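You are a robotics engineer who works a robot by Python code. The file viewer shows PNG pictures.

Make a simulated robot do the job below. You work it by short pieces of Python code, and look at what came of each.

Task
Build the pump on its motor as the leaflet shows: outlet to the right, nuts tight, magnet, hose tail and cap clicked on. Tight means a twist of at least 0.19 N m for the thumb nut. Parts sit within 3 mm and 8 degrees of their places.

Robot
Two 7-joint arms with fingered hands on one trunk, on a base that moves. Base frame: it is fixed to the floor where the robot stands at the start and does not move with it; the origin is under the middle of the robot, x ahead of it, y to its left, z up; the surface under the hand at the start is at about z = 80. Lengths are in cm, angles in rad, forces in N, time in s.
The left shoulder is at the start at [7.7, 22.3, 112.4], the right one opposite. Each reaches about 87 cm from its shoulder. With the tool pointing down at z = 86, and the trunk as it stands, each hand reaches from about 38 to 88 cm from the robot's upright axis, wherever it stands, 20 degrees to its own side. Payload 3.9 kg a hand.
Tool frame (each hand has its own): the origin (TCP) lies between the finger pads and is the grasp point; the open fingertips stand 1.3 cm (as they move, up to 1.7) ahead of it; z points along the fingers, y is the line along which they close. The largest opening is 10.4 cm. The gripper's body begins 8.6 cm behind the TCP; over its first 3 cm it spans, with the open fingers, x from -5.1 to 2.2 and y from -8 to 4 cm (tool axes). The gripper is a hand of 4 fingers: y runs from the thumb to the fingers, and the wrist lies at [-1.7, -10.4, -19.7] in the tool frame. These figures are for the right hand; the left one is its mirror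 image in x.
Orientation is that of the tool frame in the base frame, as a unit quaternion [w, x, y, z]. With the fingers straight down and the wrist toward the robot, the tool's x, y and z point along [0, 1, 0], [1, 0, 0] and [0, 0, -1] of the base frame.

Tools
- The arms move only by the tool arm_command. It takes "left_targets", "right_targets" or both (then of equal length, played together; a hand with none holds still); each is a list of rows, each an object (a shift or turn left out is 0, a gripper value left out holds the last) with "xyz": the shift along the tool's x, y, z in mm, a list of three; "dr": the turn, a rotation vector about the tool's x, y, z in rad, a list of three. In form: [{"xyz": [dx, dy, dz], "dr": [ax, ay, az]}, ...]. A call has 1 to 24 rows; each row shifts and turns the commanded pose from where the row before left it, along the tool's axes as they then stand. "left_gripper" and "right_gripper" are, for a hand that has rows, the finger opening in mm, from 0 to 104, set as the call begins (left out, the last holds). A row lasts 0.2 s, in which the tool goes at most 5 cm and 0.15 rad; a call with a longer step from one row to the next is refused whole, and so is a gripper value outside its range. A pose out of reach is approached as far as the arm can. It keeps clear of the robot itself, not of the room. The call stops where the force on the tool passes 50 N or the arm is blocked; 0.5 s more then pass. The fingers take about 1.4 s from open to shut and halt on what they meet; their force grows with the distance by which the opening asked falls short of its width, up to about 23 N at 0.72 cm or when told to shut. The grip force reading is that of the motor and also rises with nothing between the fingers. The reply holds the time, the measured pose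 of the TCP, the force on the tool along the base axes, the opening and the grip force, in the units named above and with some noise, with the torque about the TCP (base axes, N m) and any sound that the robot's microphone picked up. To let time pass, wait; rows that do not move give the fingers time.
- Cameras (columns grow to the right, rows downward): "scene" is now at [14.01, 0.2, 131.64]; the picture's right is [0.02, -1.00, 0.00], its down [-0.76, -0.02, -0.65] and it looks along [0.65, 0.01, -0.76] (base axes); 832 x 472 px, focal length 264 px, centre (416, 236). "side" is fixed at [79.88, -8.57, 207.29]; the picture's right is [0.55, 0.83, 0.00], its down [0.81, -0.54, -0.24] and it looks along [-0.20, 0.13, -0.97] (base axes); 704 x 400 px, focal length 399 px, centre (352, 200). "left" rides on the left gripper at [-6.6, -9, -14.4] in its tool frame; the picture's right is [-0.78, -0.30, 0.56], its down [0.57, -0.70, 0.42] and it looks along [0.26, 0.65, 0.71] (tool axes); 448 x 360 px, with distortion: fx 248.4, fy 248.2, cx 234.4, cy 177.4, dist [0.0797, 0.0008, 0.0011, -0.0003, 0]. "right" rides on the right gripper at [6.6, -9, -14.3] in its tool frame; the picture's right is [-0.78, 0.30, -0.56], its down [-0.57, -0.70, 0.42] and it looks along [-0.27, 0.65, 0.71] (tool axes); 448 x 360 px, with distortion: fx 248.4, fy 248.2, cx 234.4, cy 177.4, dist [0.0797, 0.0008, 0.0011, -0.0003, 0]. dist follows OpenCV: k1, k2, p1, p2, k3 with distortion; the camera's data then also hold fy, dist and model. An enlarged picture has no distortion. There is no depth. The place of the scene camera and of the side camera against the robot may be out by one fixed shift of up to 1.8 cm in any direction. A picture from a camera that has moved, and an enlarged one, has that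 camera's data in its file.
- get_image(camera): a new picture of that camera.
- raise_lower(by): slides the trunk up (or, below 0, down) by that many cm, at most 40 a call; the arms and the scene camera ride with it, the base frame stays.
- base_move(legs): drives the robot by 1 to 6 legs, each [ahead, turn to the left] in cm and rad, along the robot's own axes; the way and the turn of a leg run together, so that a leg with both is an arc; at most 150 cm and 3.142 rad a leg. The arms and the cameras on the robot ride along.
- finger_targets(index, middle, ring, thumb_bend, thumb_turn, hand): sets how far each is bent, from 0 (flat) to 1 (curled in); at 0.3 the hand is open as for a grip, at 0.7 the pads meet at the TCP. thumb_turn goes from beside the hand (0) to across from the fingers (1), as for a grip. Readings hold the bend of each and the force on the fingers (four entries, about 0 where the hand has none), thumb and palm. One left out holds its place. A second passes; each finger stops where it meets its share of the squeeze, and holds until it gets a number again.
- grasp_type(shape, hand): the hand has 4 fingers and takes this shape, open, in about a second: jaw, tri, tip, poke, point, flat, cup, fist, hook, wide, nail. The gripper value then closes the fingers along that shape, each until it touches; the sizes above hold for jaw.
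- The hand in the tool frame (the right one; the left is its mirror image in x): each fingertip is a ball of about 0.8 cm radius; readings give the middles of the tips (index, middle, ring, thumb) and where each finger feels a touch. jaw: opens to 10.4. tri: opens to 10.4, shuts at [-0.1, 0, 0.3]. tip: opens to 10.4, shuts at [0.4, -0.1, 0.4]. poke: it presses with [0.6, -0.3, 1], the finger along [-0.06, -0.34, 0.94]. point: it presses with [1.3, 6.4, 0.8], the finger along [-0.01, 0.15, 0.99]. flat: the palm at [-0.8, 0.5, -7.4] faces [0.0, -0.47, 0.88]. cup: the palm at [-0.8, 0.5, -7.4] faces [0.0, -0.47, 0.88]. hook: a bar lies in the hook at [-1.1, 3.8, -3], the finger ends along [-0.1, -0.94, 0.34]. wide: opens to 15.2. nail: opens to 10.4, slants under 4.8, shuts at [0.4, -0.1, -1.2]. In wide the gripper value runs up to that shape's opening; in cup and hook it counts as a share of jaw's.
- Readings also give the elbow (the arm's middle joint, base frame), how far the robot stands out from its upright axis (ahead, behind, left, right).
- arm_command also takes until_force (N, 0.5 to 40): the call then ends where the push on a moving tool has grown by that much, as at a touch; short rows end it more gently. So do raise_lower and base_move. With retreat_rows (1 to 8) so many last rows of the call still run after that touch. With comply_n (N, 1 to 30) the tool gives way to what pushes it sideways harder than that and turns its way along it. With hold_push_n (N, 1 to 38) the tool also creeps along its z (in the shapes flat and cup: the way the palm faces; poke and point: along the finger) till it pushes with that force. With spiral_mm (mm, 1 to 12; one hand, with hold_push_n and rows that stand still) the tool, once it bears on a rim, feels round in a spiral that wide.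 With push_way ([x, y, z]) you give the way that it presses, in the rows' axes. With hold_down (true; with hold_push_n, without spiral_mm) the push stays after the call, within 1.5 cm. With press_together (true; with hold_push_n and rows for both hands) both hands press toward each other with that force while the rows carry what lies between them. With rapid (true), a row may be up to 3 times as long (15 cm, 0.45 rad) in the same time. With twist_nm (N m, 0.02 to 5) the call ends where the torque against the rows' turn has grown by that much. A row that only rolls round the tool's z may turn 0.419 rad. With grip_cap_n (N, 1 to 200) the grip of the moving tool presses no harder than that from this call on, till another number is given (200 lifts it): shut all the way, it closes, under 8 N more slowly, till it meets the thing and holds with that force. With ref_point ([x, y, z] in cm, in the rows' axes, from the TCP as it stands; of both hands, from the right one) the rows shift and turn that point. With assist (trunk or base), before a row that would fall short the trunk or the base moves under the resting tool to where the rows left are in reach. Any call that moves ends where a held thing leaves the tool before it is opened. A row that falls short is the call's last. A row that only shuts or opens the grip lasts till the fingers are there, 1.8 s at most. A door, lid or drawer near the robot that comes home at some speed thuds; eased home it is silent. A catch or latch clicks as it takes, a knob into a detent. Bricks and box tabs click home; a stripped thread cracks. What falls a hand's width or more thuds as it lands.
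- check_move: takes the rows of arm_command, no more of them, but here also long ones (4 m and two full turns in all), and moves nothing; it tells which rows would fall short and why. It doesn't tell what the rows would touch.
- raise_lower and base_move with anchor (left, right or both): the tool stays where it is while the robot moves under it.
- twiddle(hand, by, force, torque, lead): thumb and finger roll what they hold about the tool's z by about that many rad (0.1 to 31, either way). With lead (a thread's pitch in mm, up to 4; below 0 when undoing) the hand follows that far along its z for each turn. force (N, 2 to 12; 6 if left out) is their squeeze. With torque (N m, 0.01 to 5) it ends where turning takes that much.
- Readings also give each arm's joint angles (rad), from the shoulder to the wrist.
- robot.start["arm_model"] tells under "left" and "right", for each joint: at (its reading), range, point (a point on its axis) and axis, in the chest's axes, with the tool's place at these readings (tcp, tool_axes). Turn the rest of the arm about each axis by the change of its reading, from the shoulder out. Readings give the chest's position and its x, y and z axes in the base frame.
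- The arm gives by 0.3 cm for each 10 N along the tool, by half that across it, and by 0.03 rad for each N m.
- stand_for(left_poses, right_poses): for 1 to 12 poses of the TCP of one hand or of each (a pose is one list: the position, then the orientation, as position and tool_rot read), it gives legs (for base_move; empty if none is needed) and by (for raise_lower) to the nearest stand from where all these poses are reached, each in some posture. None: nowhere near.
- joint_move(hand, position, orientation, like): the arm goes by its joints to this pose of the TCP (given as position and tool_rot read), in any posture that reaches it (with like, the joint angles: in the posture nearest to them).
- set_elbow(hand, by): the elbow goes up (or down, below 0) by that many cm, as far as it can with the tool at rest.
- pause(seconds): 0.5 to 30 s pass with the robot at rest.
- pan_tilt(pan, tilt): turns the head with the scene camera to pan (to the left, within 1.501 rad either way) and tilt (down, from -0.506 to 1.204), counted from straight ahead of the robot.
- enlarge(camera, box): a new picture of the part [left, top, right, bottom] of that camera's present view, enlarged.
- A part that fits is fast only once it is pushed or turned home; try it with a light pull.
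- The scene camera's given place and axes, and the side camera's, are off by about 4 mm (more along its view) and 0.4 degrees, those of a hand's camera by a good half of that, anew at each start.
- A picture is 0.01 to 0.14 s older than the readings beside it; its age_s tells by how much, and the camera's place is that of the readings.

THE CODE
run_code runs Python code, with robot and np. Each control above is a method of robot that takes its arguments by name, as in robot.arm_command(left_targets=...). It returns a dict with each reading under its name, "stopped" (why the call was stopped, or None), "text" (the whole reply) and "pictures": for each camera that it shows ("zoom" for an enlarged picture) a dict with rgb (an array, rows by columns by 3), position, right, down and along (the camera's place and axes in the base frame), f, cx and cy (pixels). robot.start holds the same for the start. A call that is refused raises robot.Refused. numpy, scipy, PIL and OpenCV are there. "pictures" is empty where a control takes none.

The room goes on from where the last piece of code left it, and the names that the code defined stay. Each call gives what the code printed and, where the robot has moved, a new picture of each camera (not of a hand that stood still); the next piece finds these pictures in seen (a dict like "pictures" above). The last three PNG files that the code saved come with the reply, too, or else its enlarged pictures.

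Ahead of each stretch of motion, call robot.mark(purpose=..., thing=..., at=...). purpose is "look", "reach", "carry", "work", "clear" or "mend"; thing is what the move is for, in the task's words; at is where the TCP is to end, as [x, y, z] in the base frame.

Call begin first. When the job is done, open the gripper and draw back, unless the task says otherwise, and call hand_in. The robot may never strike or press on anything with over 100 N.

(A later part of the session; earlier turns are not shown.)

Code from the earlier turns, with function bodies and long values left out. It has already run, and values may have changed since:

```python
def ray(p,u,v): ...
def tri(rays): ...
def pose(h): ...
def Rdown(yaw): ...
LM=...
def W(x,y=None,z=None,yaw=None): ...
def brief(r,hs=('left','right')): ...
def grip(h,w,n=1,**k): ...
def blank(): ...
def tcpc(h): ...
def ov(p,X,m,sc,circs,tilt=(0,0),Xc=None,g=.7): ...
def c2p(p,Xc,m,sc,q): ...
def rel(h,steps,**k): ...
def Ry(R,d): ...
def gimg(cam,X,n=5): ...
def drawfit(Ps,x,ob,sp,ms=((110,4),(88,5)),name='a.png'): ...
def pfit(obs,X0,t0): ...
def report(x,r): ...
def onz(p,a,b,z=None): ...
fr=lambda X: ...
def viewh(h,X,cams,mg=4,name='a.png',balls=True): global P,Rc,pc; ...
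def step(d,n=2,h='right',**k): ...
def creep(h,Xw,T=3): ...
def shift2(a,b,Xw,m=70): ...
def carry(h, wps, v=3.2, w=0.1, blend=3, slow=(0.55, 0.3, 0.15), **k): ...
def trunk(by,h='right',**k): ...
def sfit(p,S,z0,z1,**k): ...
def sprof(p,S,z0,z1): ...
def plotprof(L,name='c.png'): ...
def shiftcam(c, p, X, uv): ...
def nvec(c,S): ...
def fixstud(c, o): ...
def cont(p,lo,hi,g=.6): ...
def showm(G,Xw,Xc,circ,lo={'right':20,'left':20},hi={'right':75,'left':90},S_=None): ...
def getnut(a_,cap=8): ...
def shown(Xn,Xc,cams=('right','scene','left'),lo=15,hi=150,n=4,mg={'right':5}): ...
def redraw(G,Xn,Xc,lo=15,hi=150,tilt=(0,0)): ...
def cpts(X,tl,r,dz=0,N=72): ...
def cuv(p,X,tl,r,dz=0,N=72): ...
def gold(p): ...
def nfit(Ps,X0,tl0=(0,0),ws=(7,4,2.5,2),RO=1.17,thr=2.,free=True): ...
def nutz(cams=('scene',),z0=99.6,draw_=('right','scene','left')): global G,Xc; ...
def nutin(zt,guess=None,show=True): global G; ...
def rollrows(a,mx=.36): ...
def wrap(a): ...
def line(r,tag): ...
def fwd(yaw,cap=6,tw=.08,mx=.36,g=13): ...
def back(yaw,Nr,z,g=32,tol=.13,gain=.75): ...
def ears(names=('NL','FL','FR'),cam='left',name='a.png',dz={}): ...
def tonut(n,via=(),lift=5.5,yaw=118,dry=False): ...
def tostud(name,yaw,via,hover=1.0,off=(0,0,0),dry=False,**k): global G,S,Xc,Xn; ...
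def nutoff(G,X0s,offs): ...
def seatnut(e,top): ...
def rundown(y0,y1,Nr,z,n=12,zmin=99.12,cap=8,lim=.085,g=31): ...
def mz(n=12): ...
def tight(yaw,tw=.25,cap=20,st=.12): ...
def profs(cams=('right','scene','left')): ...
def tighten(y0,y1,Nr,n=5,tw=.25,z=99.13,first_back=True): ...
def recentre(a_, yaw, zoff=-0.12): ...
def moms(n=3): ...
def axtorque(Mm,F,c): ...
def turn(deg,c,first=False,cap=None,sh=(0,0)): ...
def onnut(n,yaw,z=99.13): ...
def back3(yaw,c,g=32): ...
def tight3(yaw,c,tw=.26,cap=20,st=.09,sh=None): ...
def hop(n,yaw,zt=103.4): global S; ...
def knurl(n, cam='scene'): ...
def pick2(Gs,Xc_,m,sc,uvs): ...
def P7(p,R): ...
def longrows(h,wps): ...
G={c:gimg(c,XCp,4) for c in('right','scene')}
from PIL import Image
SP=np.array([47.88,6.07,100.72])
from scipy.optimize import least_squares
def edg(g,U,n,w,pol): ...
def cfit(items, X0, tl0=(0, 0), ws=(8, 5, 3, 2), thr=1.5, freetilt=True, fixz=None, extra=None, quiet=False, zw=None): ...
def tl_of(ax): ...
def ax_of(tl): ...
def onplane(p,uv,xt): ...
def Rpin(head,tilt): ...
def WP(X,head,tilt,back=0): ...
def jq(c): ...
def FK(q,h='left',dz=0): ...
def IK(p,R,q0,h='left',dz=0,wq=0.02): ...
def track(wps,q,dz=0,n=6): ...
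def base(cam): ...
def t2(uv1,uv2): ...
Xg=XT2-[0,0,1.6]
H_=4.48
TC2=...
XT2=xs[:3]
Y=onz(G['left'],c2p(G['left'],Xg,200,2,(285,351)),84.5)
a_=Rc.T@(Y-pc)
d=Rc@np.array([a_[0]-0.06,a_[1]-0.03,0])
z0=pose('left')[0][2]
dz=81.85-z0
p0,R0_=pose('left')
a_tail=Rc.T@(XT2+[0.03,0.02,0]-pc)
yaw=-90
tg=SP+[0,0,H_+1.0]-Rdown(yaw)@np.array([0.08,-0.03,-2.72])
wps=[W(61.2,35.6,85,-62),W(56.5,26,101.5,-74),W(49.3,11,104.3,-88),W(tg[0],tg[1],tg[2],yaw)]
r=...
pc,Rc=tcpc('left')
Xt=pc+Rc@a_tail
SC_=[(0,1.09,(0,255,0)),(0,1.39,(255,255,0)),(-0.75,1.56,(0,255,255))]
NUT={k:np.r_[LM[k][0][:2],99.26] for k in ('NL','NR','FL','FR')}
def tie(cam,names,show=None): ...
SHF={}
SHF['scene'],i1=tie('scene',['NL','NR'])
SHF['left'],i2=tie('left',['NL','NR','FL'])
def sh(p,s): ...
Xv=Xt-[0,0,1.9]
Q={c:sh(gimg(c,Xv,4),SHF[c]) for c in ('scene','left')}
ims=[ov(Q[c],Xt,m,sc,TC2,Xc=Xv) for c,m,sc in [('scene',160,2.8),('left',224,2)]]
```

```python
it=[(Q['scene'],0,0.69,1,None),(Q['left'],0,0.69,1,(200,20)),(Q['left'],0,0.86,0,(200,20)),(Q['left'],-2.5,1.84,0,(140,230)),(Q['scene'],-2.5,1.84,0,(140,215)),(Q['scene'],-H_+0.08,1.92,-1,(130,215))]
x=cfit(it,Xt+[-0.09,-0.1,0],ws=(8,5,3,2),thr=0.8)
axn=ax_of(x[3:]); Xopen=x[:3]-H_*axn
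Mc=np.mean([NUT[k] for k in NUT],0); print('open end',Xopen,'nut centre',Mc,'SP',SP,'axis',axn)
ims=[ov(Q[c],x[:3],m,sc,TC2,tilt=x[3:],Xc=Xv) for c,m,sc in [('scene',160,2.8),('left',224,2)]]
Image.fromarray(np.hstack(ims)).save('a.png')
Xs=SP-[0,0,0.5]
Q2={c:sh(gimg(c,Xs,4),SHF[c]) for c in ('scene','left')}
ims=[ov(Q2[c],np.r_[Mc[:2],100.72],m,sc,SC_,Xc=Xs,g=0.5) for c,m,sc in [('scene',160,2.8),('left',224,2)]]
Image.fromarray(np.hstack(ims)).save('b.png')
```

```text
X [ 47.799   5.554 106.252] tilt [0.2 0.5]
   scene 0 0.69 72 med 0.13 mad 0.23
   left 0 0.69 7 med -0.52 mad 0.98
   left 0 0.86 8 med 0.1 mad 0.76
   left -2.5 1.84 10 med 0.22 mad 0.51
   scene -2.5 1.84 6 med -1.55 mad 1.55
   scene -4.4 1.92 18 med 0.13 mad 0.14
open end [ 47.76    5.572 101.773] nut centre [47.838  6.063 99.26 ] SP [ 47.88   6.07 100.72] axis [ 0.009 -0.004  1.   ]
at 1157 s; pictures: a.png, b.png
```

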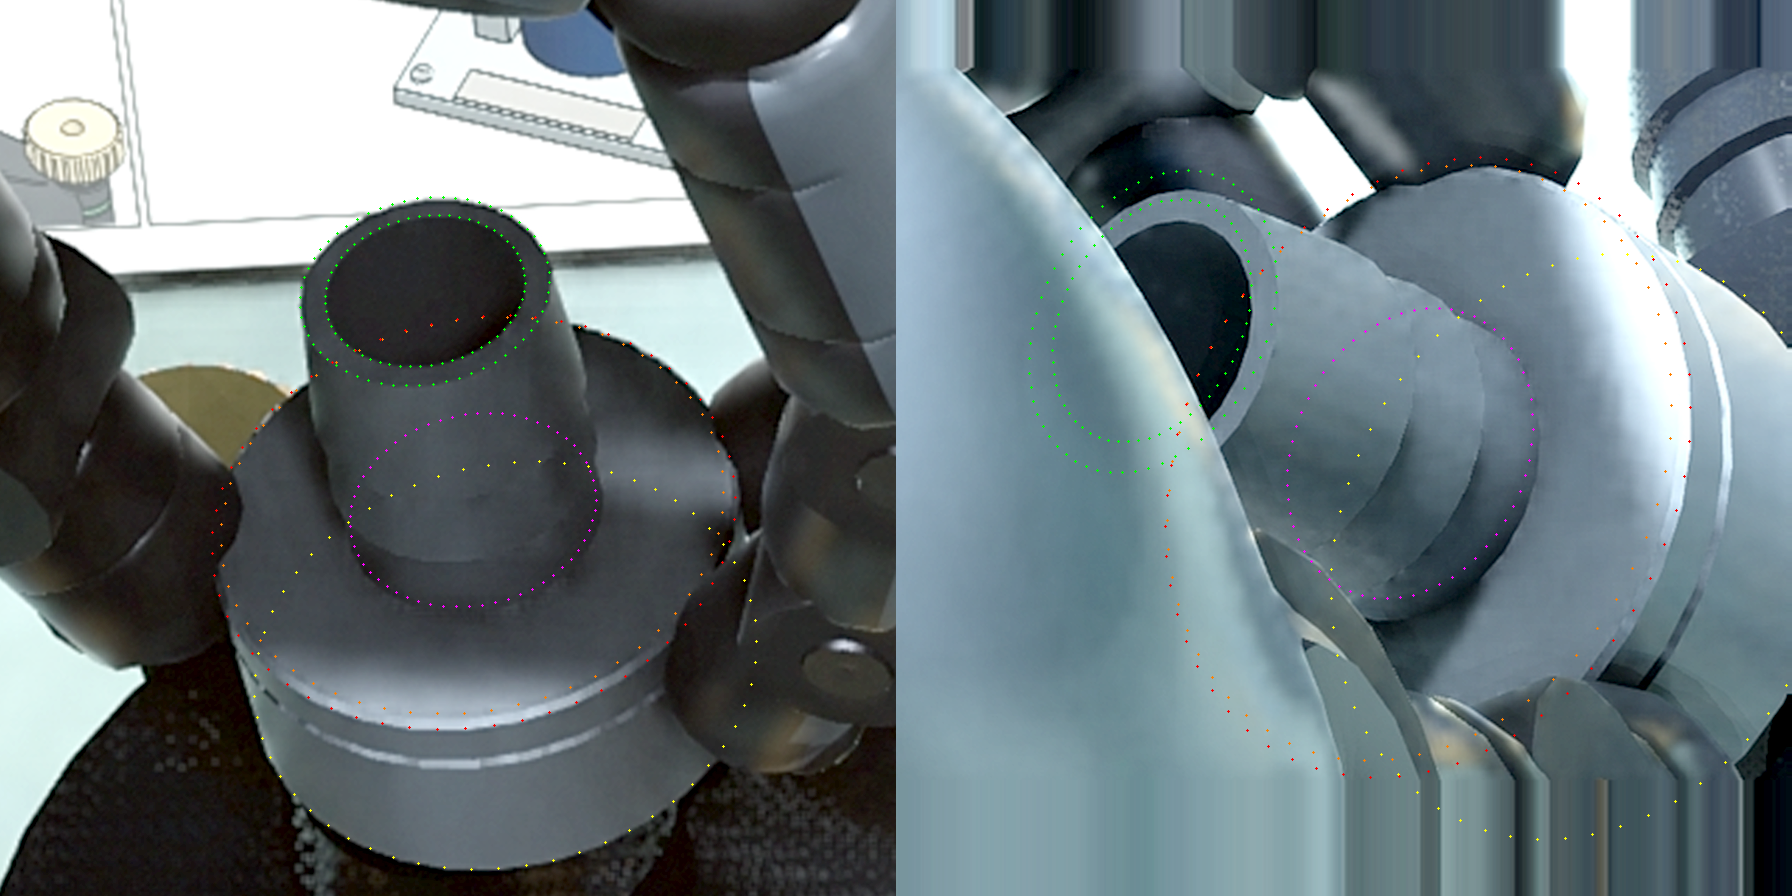

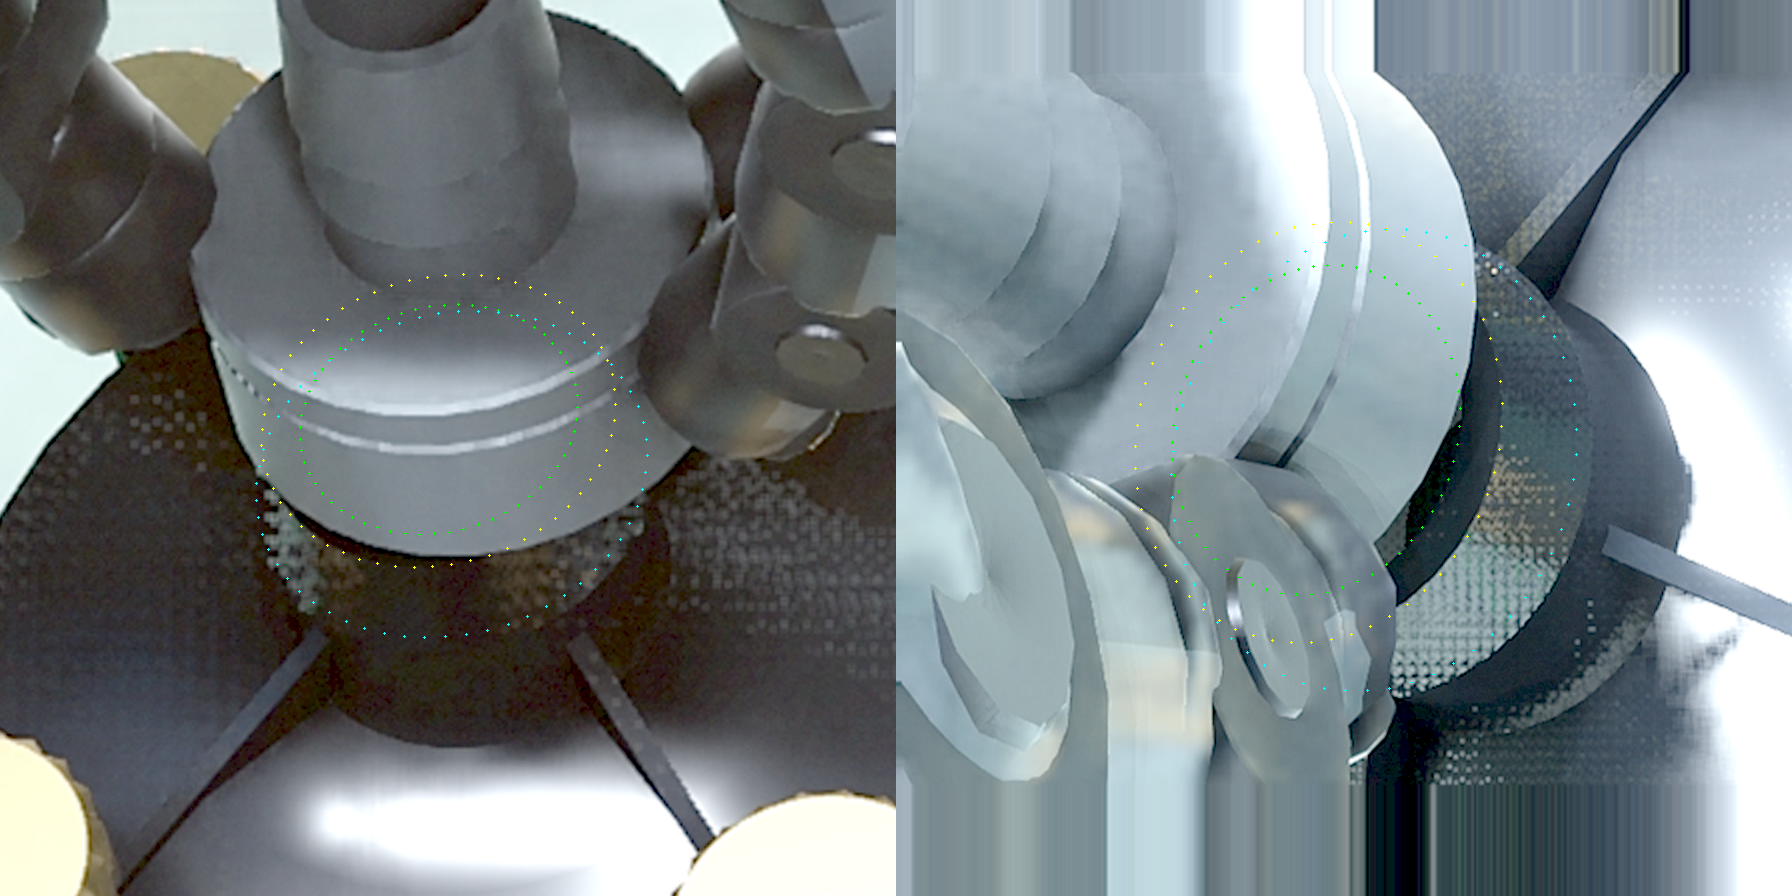

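```python
X1,e=tri([ray(Q['scene'],*c2p(Q['scene'],Xv,160,2.8,(425,290))),ray(Q['left'],*c2p(Q['left'],Xv,224,2,(256,342)))]); print(X1,e)
x=cfit(it,X1,ws=(5,3,2),thr=0.8)
axn=ax_of(x[3:]); Xopen=x[:3]-H_*axn
print('open end',Xopen,'axis',axn)
ims=[ov(Q[c],x[:3],m,sc,TC2,tilt=x[3:],Xc=Xv) for c,m,sc in [('scene',160,2.8),('left',224,2)]]
Image.fromarray(np.hstack(ims)).save('a.png')
```

```text
[ 47.905   5.591 106.121] [np.float64(0.0010878918211441504), np.float64(0.0010878918211349087)]
X [ 47.892   5.585 106.14 ] tilt [0.2 0.8]
   scene 0 0.69 72 med -0.02 mad 0.04
   left 0 0.69 18 med 0.23 mad 0.23
   left 0 0.86 21 med -0.52 mad 0.53
   left -2.5 1.84 9 med 0.33 mad 0.69
   scene -2.5 1.84 1 med 1.73 mad 1.73
   scene -4.4 1.92 18 med -0.06 mad 0.15
open end [ 47.826   5.599 101.661] axis [ 0.015 -0.003  1.   ]
at 1157 s; pictures: a.png
```

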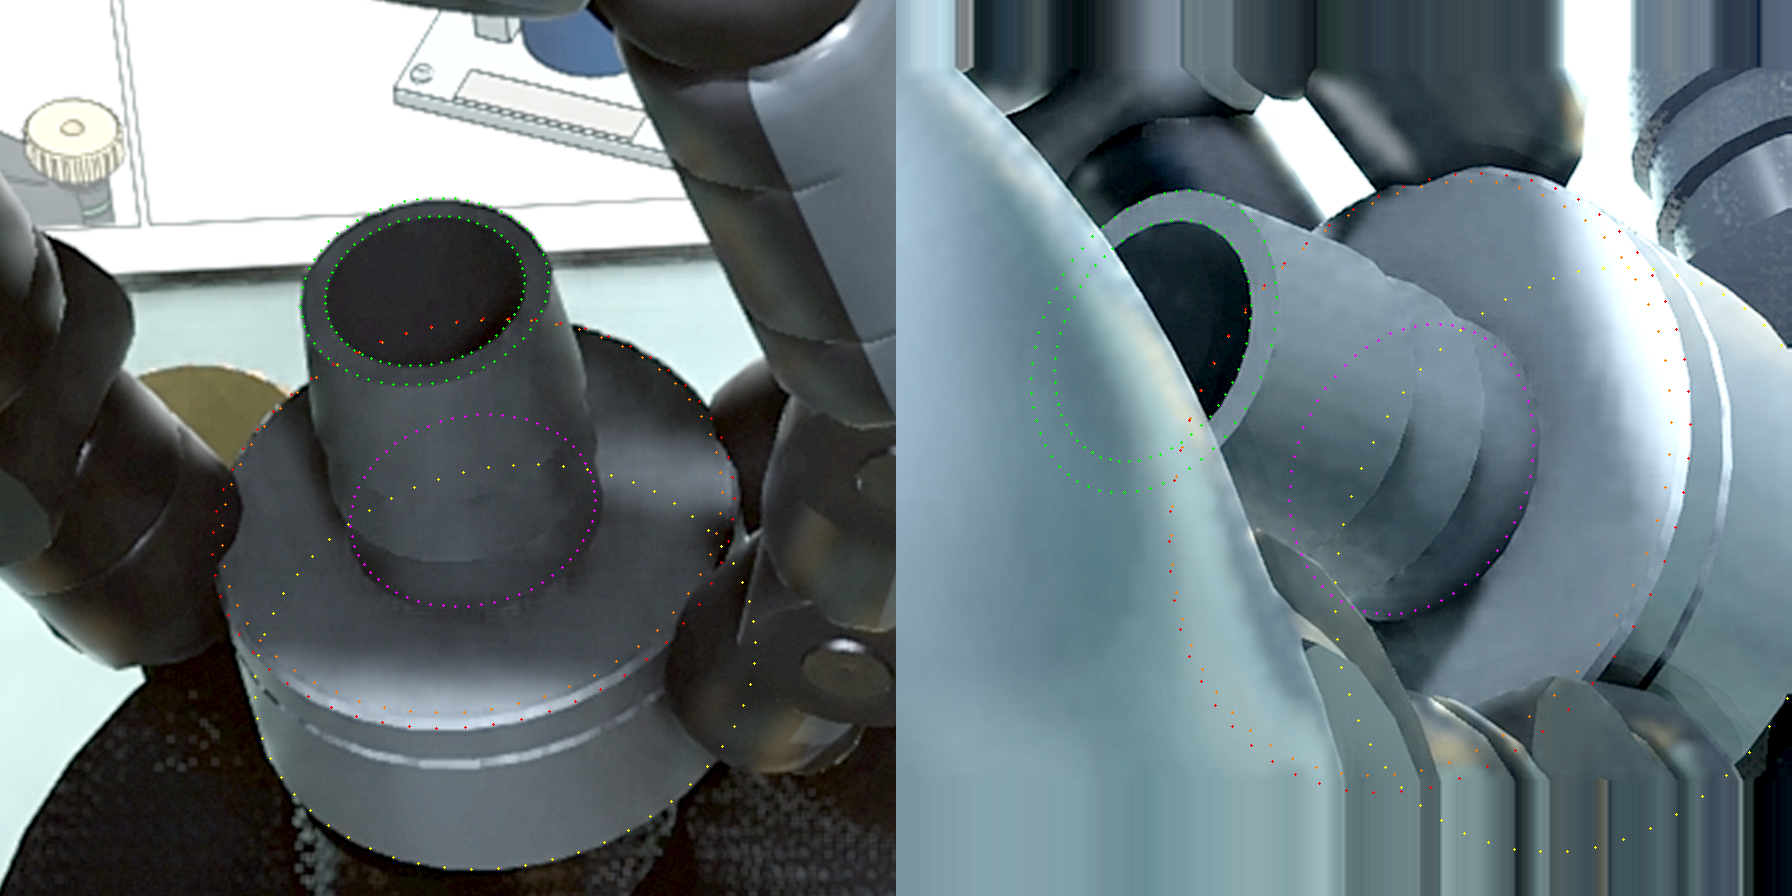

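```python
pS=pose('left')[0].copy(); XtS=x[:3].copy()
robot.mark(purpose='carry',thing='hose tail',at=[float(v) for v in pS+[0.02,0.46,-2.3]])
r=rel('left',[(0.02,0.46,-0.35),(0,0,-0.35),(0,0,-0.3),(0,0,-0.25),(0,0,-0.25),(0,0,-0.25),(0,0,-0.25),(0,0,-0.25),(0,0,-0.25)],until_force=3.5)
brief(r,['left'])
def tailfit(X0,show='a.png'):
    SHF['scene'],_=tie('scene',['NL','NR']); SHF['left'],_=tie('left',['NL','NR','FL'])
    Xv=X0-[0,0,1.9]
    Q={c:sh(gimg(c,Xv,3),SHF[c]) for c in ('scene','left')}
    it=[(Q['scene'],0,0.69,1,None),(Q['left'],0,0.69,1,(200,20)),(Q['left'],0,0.86,0,(200,20)),(Q['left'],-2.5,1.84,0,(140,230)),(Q['scene'],-H_+0.08,1.92,-1,(130,215))]
    x=cfit(it,X0,ws=(14,10,6,3,2),thr=0.8)
    print('open end',x[:3]-H_*ax_of(x[3:]))
    ims=[ov(Q[c],x[:3],m,sc,TC2,tilt=x[3:],Xc=Xv) for c,m,sc in [('scene',160,2.8),('left',224,2)]]
    Image.fromarray(np.hstack(ims)).save(show)
    return x
dp=pose('left')[0]-pS; print(dp)
x=tailfit(XtS+dp)
```

```text
t 1159.2 stopped stopped in row 7 (left hand): the force on the tool changed by as much as was asked; the commanded pose now lies on the row's line, as far along as the tool got ["left joints allow a turn about the tool's z of: [0.873, -0.698]", "stopped in row 7 (left hand): the force on the tool changed by as much as was asked; the commanded pose now lies on the row's line, as far along as the tool got"] chest [13.86, 0.02, 110.82]
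left [ 47.83   6.17 102.04] yaw -89.89 z-ax [ 0.    -0.002] F [-0.4, 0.3, -0.4] M [-0.01, -0.05, 0.01] w 3.18 gf 7.6 [3.3, 3.7, 0.1, 0.1, 6.2, 0.0]
   tips [[-0.94, 2.34, 0.44], [1.09, 2.39, 0.43], [2.96, -0.46, -6.34], [0.02, -2.36, 0.35]] bend [0.59, 0.58, 1.0, 0.57, 1.0] q [-0.27, 2.4, 0.42, 2.28, -0.19, 0.75, 1.89] [('left_touch', [[-0.8, 1.75, 0.38], [0.98, 1.76, 0.44], None, [0.13, -1.78, 0.37]])]
t 1159.2 stopped stopped in row 7 (left hand): the force on the tool changed by as much as was asked; the commanded pose now lies on the row's line, as far along as the tool got ["left joints allow a turn about the tool's z of: [0.873, -0.698]", "stopped in row 7 (left hand): the force on the tool changed by as much as was asked; the commanded pose now lies on the row's line, as far along as the tool got"] chest [13.86, 0.02, 110.82]
left [ 47.83   6.17 102.04] yaw -89.89 z-ax [ 0.    -0.002] F [-0.4, 0.3, -0.4] M [-0.01, -0.05, 0.01] w 3.18 gf 7.6 [3.3, 3.7, 0.1, 0.1, 6.2, 0.0]
   tips [[-0.94, 2.34, 0.44], [1.09, 2.39, 0.43], [2.96, -0.46, -6.34], [0.02, -2.36, 0.35]] bend [0.59, 0.58, 1.0, 0.57, 1.0] q [-0.27, 2.4, 0.42, 2.28, -0.19, 0.75, 1.89] [('left_touch', [[-0.8, 1.75, 0.38], [0.98, 1.76, 0.44], None, [0.13, -1.78, 0.37]])]
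[ 0.09  0.43 -1.42]
scene NL seen-true [0.012 0.019 0.   ]
scene NR seen-true [0.013 0.022 0.   ]
scene shift [-0.014 -0.02   0.002] res 0.001
left NL seen-true [ 0.191 -0.034  0.   ]
left NR seen-true [ 0.193 -0.047  0.   ]
left FL seen-true [ 0.213 -0.043  0.   ]
left shift [-0.184  0.022 -0.041] res 0.005
X [ 47.958   6.072 104.717] tilt [0.2 1.8]
   scene 0 0.69 72 med -0.01 mad 0.01
   left 0 0.69 16 med 0.5 mad 0.5
   left 0 0.86 17 med -0.5 mad 0.5
   left -2.5 1.84 8 med -0.05 mad 0.8
   scene -4.4 1.92 18 med 0.03 mad 0.12
open end [ 47.821   6.09  100.239]
at 1159 s; pictures: scene, left, side, a.png
```

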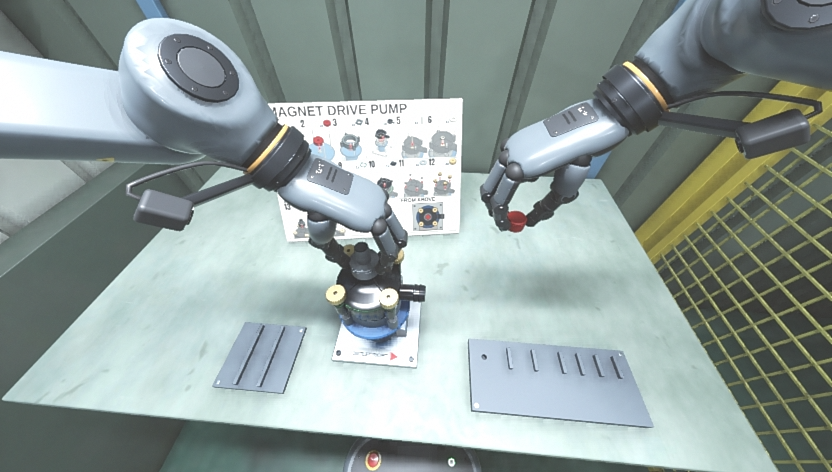

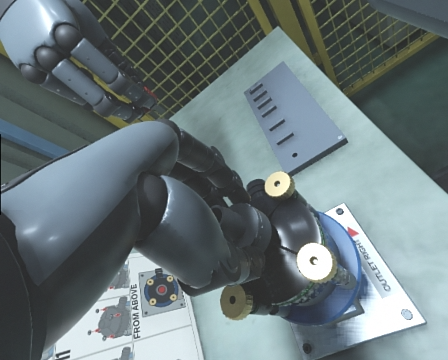

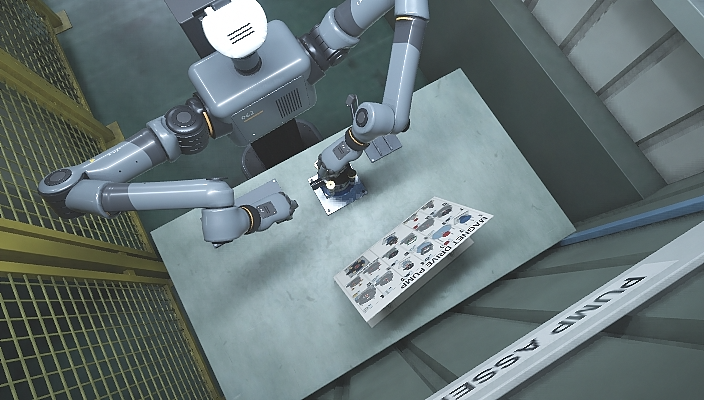

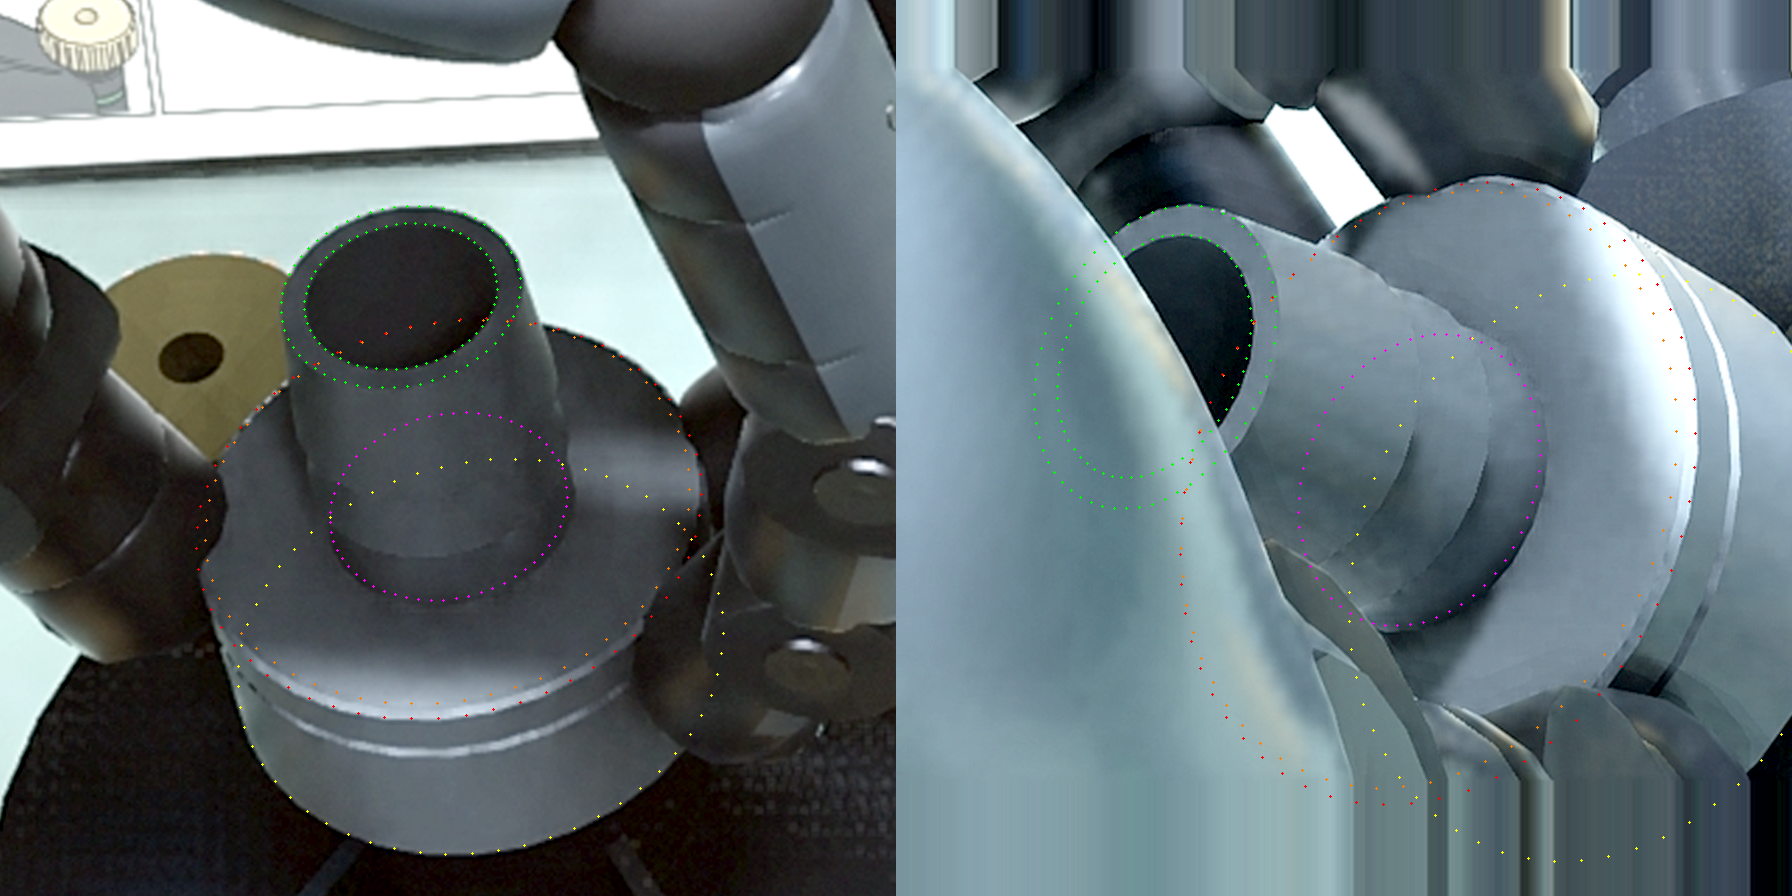

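```python
robot.mark(purpose='work',thing='hose tail',at=[47.8,6.17,100.9])
r=grip('left',16,1,grip_cap_n=16)
brief(r,['left'])
pS=pose('left')[0].copy(); XtS=x[:3].copy()
r=rel('left',[(-0.04,0,-0.2)]+[(0,0,-0.2)]*7,until_force=22)
brief(r,['left'])
dp=pose('left')[0]-pS; print(dp)
x=tailfit(XtS+dp)
```

```text
t 1159.9 stopped None ["left joints allow a turn about the tool's z of: [0.873, -0.698]"] chest [13.85, -0.0, 110.82]
left [ 47.81   6.2  102.05] yaw -89.89 z-ax [ 0.    -0.002] F [-0.3, -1.7, 1.4] M [0.0, 0.02, 0.04] w 2.96 gf 16.2 [7.5, 8.2, 0.0, 0.0, 13.4, 0.0]
   tips [[-0.86, 2.25, 0.38], [1.12, 2.29, 0.42], [2.98, -0.39, -6.41], [0.02, -2.36, 0.35]] bend [0.59, 0.58, 1.0, 0.58, 1.0] q [-0.27, 2.4, 0.41, 2.28, -0.19, 0.75, 1.9] [('left_mean force', [-0.34, -1.21, 0.21]), ('left_touch', [[-0.64, 1.71, 0.37], [0.97, 1.83, 0.39], None, [0.17, -1.88, 0.39]])]
t 1159.9 stopped None ["left joints allow a turn about the tool's z of: [0.873, -0.698]"] chest [13.85, -0.0, 110.82]
left [ 47.81   6.2  102.05] yaw -89.89 z-ax [ 0.    -0.002] F [-0.3, -1.7, 1.4] M [0.0, 0.02, 0.04] w 2.96 gf 16.2 [7.5, 8.2, 0.0, 0.0, 13.4, 0.0]
   tips [[-0.86, 2.25, 0.38], [1.12, 2.29, 0.42], [2.98, -0.39, -6.41], [0.02, -2.36, 0.35]] bend [0.59, 0.58, 1.0, 0.58, 1.0] q [-0.27, 2.4, 0.41, 2.28, -0.19, 0.75, 1.9] [('left_mean force', [-0.34, -1.21, 0.21]), ('left_touch', [[-0.64, 1.71, 0.37], [0.97, 1.83, 0.39], None, [0.17, -1.88, 0.39]])]
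t 1161.9 stopped None ["left joints allow a turn about the tool's z of: [0.873, -0.698]", 'heard: snap'] chest [13.75, 0.0, 110.97]
left [ 47.68   6.23 100.98] yaw -89.89 z-ax [ 0.004 -0.006] F [-1.6, -0.8, 12.4] M [-0.04, -0.02, 0.01] w 3.08 gf 16.0 [8.5, 9.7, 0.0, 0.0, 16.4, 0.0]
   tips [[-0.99, 2.13, 0.37], [1.11, 2.22, 0.27], [2.98, -0.39, -6.41], [0.12, -2.42, 0.34]] bend [0.6, 0.59, 1.0, 0.59, 1.0] q [-0.34, 2.39, 0.46, 2.29, -0.24, 0.72, 1.91] [('left_touch', [[-0.72, 1.7, 0.24], [0.97, 1.7, 0.3], None, [0.19, -1.95, 0.3]])]
t 1161.9 stopped None ["left joints allow a turn about the tool's z of: [0.873, -0.698]", 'heard: snap'] chest [13.75, 0.0, 110.97]
left [ 47.68   6.23 100.98] yaw -89.89 z-ax [ 0.004 -0.006] F [-1.6, -0.8, 12.4] M [-0.04, -0.02, 0.01] w 3.08 gf 16.0 [8.5, 9.7, 0.0, 0.0, 16.4, 0.0]
   tips [[-0.99, 2.13, 0.37], [1.11, 2.22, 0.27], [2.98, -0.39, -6.41], [0.12, -2.42, 0.34]] bend [0.6, 0.59, 1.0, 0.59, 1.0] q [-0.34, 2.39, 0.46, 2.29, -0.24, 0.72, 1.91] [('left_touch', [[-0.72, 1.7, 0.24], [0.97, 1.7, 0.3], None, [0.19, -1.95, 0.3]])]
[-0.13  0.03 -1.07]
scene NL seen-true [0.015 0.021 0.   ]
scene NR seen-true [0.019 0.026 0.   ]
scene shift [-0.019 -0.024  0.004] res 0.002
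left NL seen-true [ 0.003 -0.014  0.   ]
left NR seen-true [0.008 0.004 0.   ]
left FL seen-true [-0.013 -0.015  0.   ]
left shift [-0.013  0.027  0.038] res 0.002
X [ 47.886   6.114 103.806] tilt [-1.2  3. ]
   scene 0 0.69 66 med -0.25 mad 0.25
   left 0 0.69 17 med 0.38 mad 0.43
   left 0 0.86 19 med -0.36 mad 0.38
   left -2.5 1.84 11 med -0.21 mad 0.51
   scene -4.4 1.92 0 med None mad None
open end [47.653  6.019 99.333]
at 1162 s; pictures: scene, left, side, a.png
```

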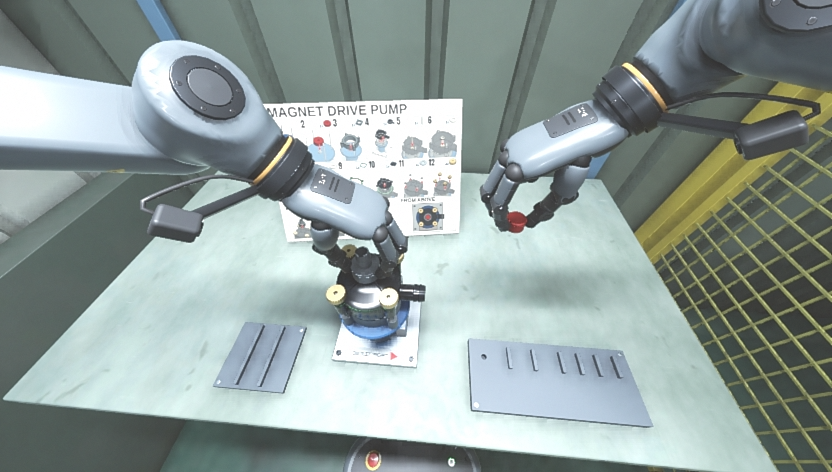

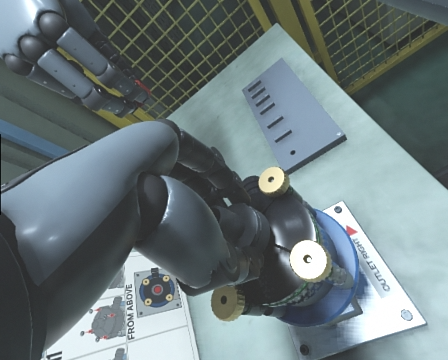

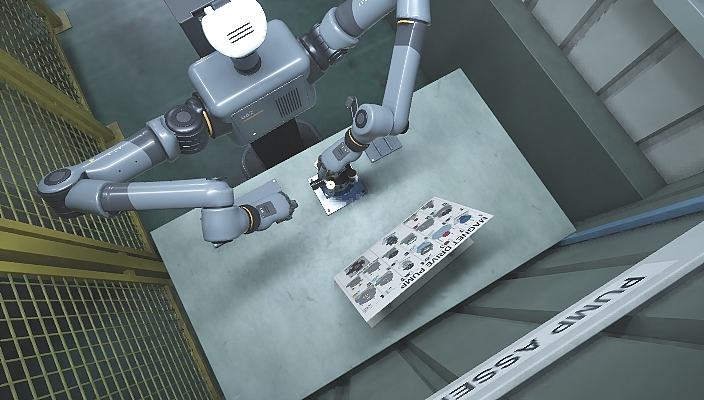

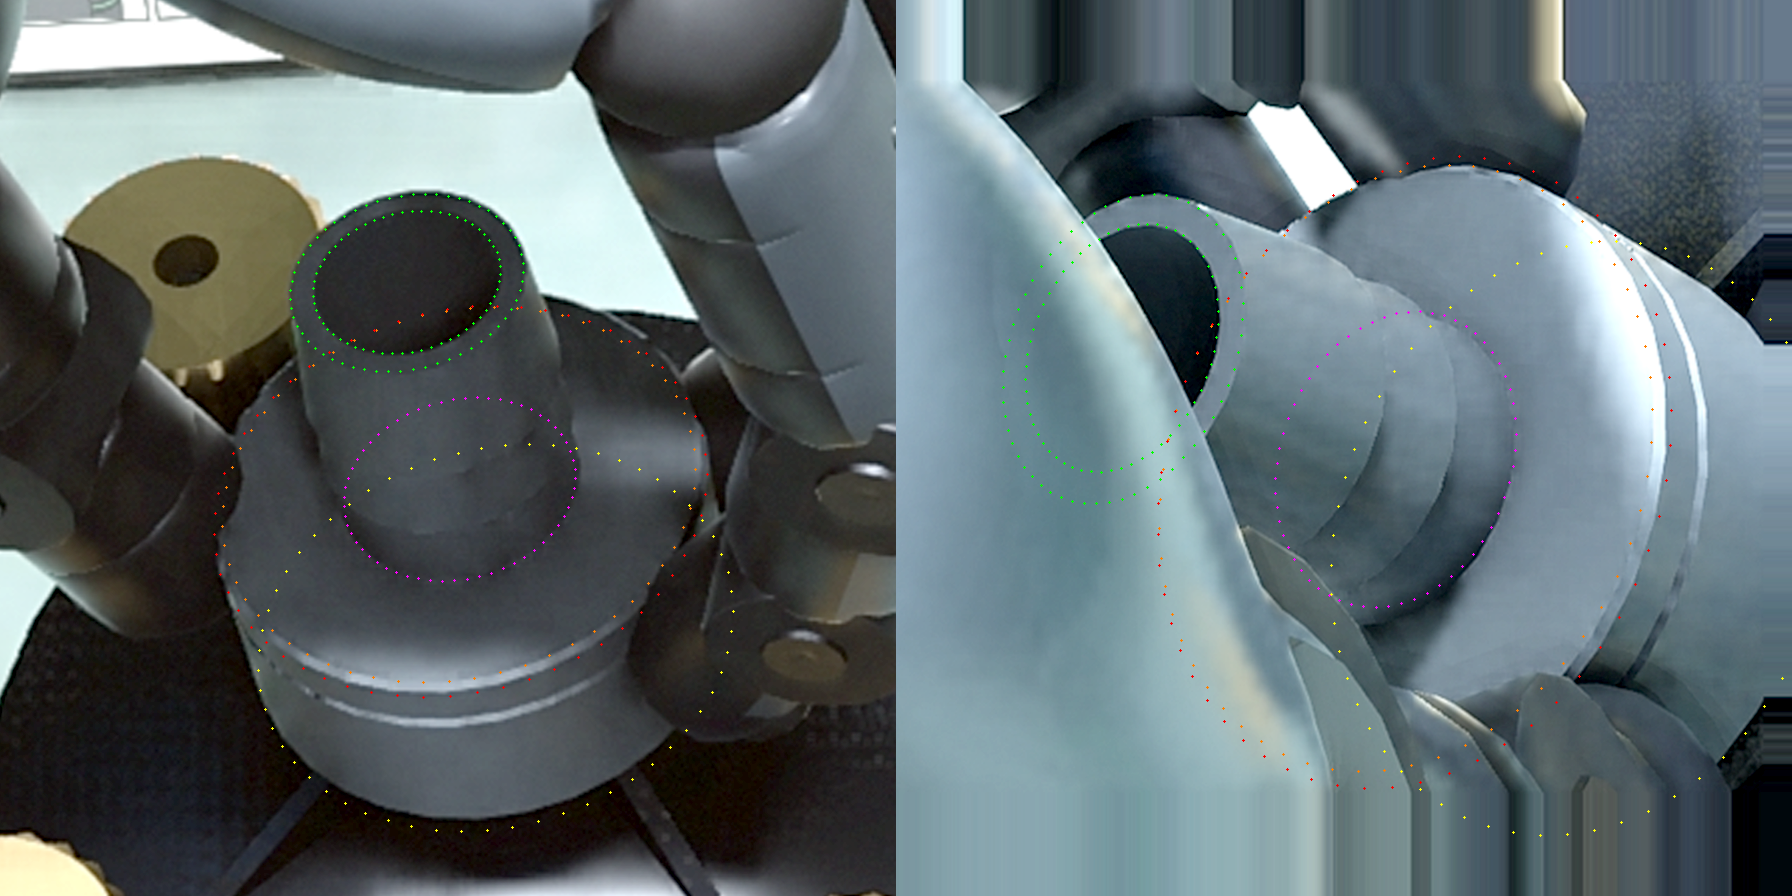

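```python
robot.mark(purpose='work',thing='hose tail',at=[47.8,6.2,101.3])
r=rel('left',[(0,0,0.3),(0,0,0.25),(0,0,0.15),(0,0,0.1),(0,0,0),(0,0,0)],until_force=19)
brief(r,['left'])
x=tailfit(x[:3])
```

```text
t 1163.3 stopped None ["left joints allow a turn about the tool's z of: [0.873, -0.698]"] chest [13.77, 0.02, 110.86]
left [ 47.76   6.33 101.16] yaw -89.77 z-ax [ 0.    -0.004] F [-0.5, -1.0, -3.3] M [0.05, -0.01, -0.01] w 2.92 gf 16.4 [6.9, 8.4, 0.1, 0.0, 14.0, 0.0]
   tips [[-0.91, 2.19, 0.38], [1.14, 2.31, 0.41], [3.0, -0.44, -6.47], [-0.02, -2.32, 0.23]] bend [0.59, 0.59, 1.0, 0.6, 1.0] q [-0.33, 2.39, 0.46, 2.29, -0.23, 0.73, 1.92] [('left_mean force', [-0.45, -0.62, -2.73]), ('left_touch', [[-0.7, 1.65, 0.37], [1.07, 1.78, 0.47], None, [0.22, -1.75, 0.38]])]
t 1163.3 stopped None ["left joints allow a turn about the tool's z of: [0.873, -0.698]"] chest [13.77, 0.02, 110.86]
left [ 47.76   6.33 101.16] yaw -89.77 z-ax [ 0.    -0.004] F [-0.5, -1.0, -3.3] M [0.05, -0.01, -0.01] w 2.92 gf 16.4 [6.9, 8.4, 0.1, 0.0, 14.0, 0.0]
   tips [[-0.91, 2.19, 0.38], [1.14, 2.31, 0.41], [3.0, -0.44, -6.47], [-0.02, -2.32, 0.23]] bend [0.59, 0.59, 1.0, 0.6, 1.0] q [-0.33, 2.39, 0.46, 2.29, -0.23, 0.73, 1.92] [('left_mean force', [-0.45, -0.62, -2.73]), ('left_touch', [[-0.7, 1.65, 0.37], [1.07, 1.78, 0.47], None, [0.22, -1.75, 0.38]])]
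scene NL seen-true [0.009 0.023 0.   ]
scene NR seen-true [0.016 0.027 0.   ]
scene shift [-0.014 -0.026  0.004] res 0.003
left NL seen-true [ 0.007 -0.012  0.   ]
left NR seen-true [ 0.001 -0.008  0.   ]
left FL seen-true [ 0.003 -0.028  0.   ]
left shift [-0.007  0.022  0.012] res 0.008
X [ 47.862   6.112 103.799] tilt [-0.4  0.5]
   scene 0 0.69 72 med -0.01 mad 0.03
   left 0 0.69 15 med 0.51 mad 0.51
   left 0 0.86 16 med -0.36 mad 0.48
   left -2.5 1.84 5 med 0.95 mad 0.95
   scene -4.4 1.92 18 med -0.03 mad 0.03
open end [47.819  6.082 99.319]
at 1163 s; pictures: scene, side, a.png
```

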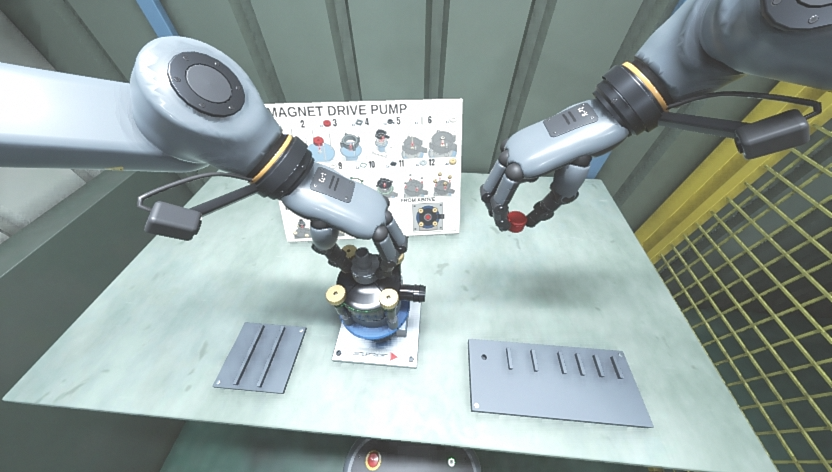

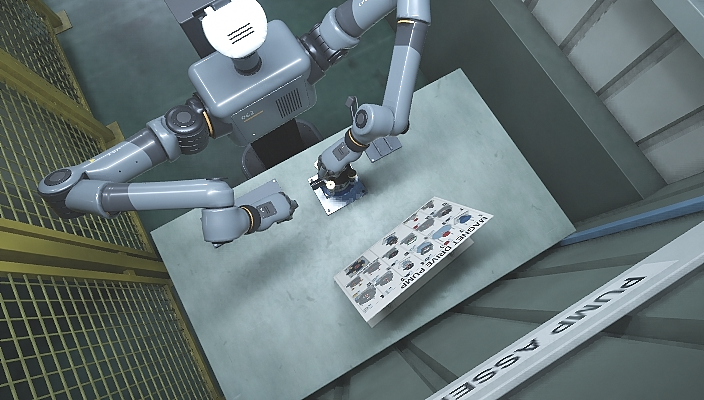

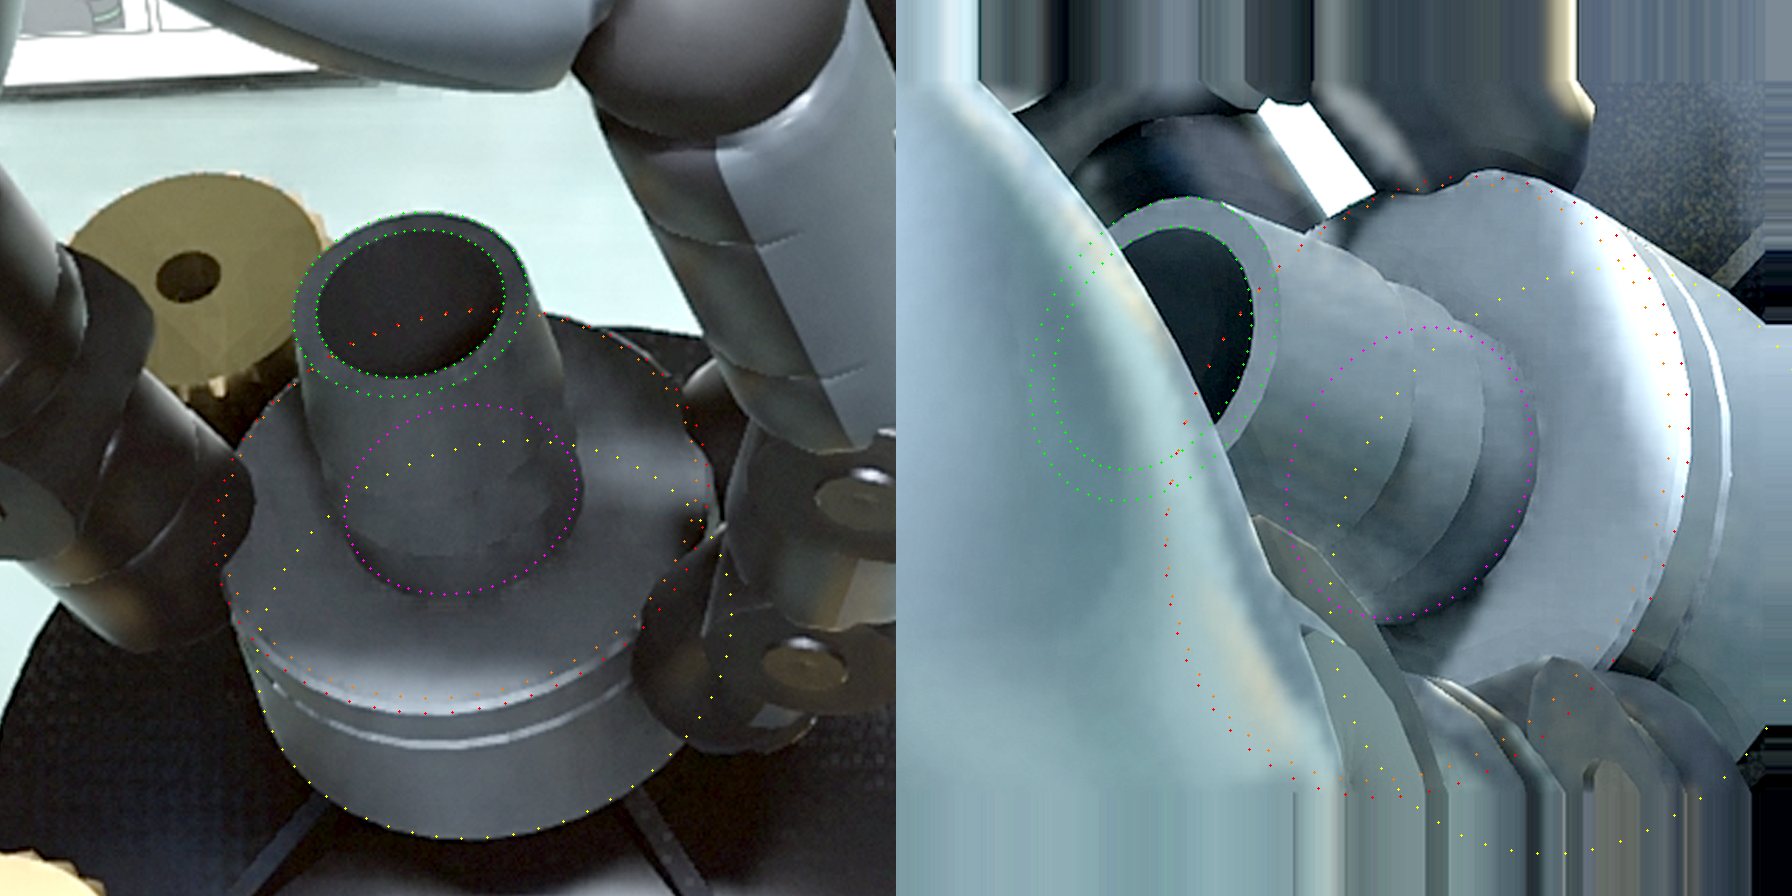

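```python
XB=np.array([47.86,6.11,103.80])
tgR=XB+[0,0,2.4]-Rdown(95)@np.array([-0.1,0.17,0])
pL=pose('left')[0]
Lw=[W(pL[0],pL[1],106.8,-90),W(50,31,109,-80)]
Rw_=[W(50.5,-6,106.6,91),W(tgR[0],tgR[1],tgR[2],95)]
print(robot.check_move(right_targets=longrows('right',Rw_+[W(tgR[0],tgR[1],103.3,95)]))['text'].split('\n')[0][:300])
print(robot.check_move(left_targets=longrows('left',Lw))['text'].split('\n')[0][:300])
robot.mark(purpose='clear',thing='hose tail',at=[50,31,109])
r=grip('left',58,1); brief(r,['left'])
blank()
```

```text
every row is in reach
every row is in reach
t 1164.8 stopped None ["left joints allow a turn about the tool's z of: [0.873, -0.698]"] chest [13.76, 0.02, 110.87]
left [ 47.57   6.26 101.21] yaw -89.77 z-ax [ 0.    -0.004] F [0.3, 0.6, 0.4] M [0.02, 0.03, 0.01] w 5.83 gf 0.0 [0.0, 0.1, 0.0, 0.1, 0.0, 0.1]
   tips [[-1.06, 3.61, 0.36], [1.11, 3.66, 0.45], [3.0, -0.69, -5.48], [0.15, -3.84, 0.36]] bend [0.48, 0.48, 0.95, 0.47, 1.0] q [-0.33, 2.39, 0.46, 2.28, -0.23, 0.73, 1.92] [('left_mean force', [-0.23, -0.19, -0.76])]
t 1164.8 stopped None ["left joints allow a turn about the tool's z of: [0.873, -0.698]"] chest [13.76, 0.02, 110.87]
left [ 47.57   6.26 101.21] yaw -89.77 z-ax [ 0.    -0.004] F [0.3, 0.6, 0.4] M [0.02, 0.03, 0.01] w 5.83 gf 0.0 [0.0, 0.1, 0.0, 0.1, 0.0, 0.1]
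   tips [[-1.06, 3.61, 0.36], [1.11, 3.66, 0.45], [3.0, -0.69, -5.48], [0.15, -3.84, 0.36]] bend [0.48, 0.48, 0.95, 0.47, 1.0] q [-0.33, 2.39, 0.46, 2.28, -0.23, 0.73, 1.92] [('left_mean force', [-0.23, -0.19, -0.76])]
at 1165 s; pictures: scene, left, side, z.png
```

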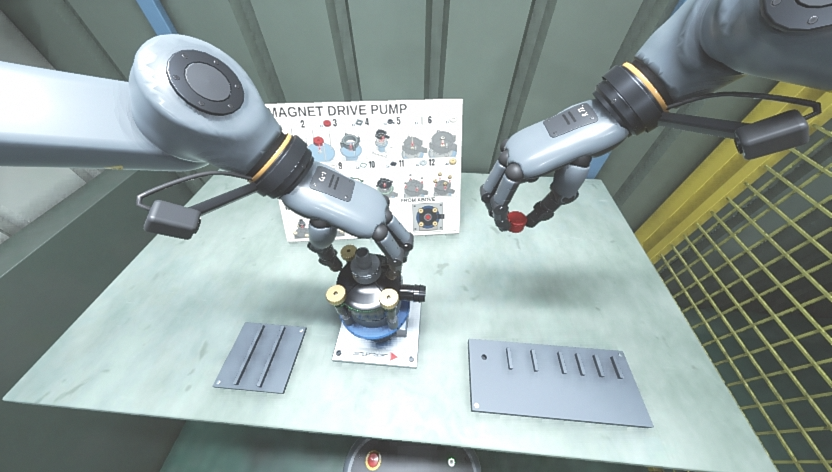

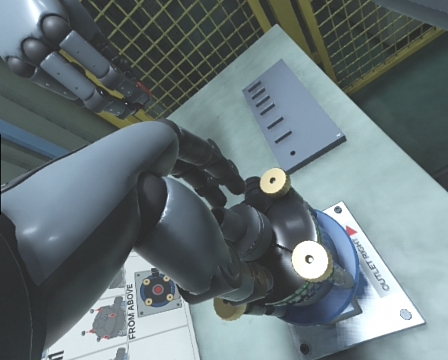

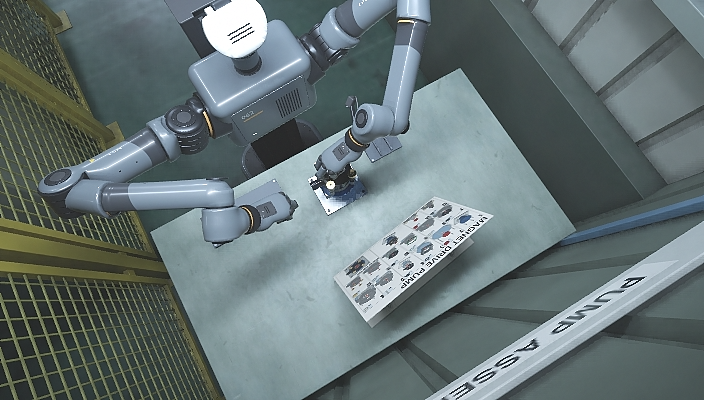

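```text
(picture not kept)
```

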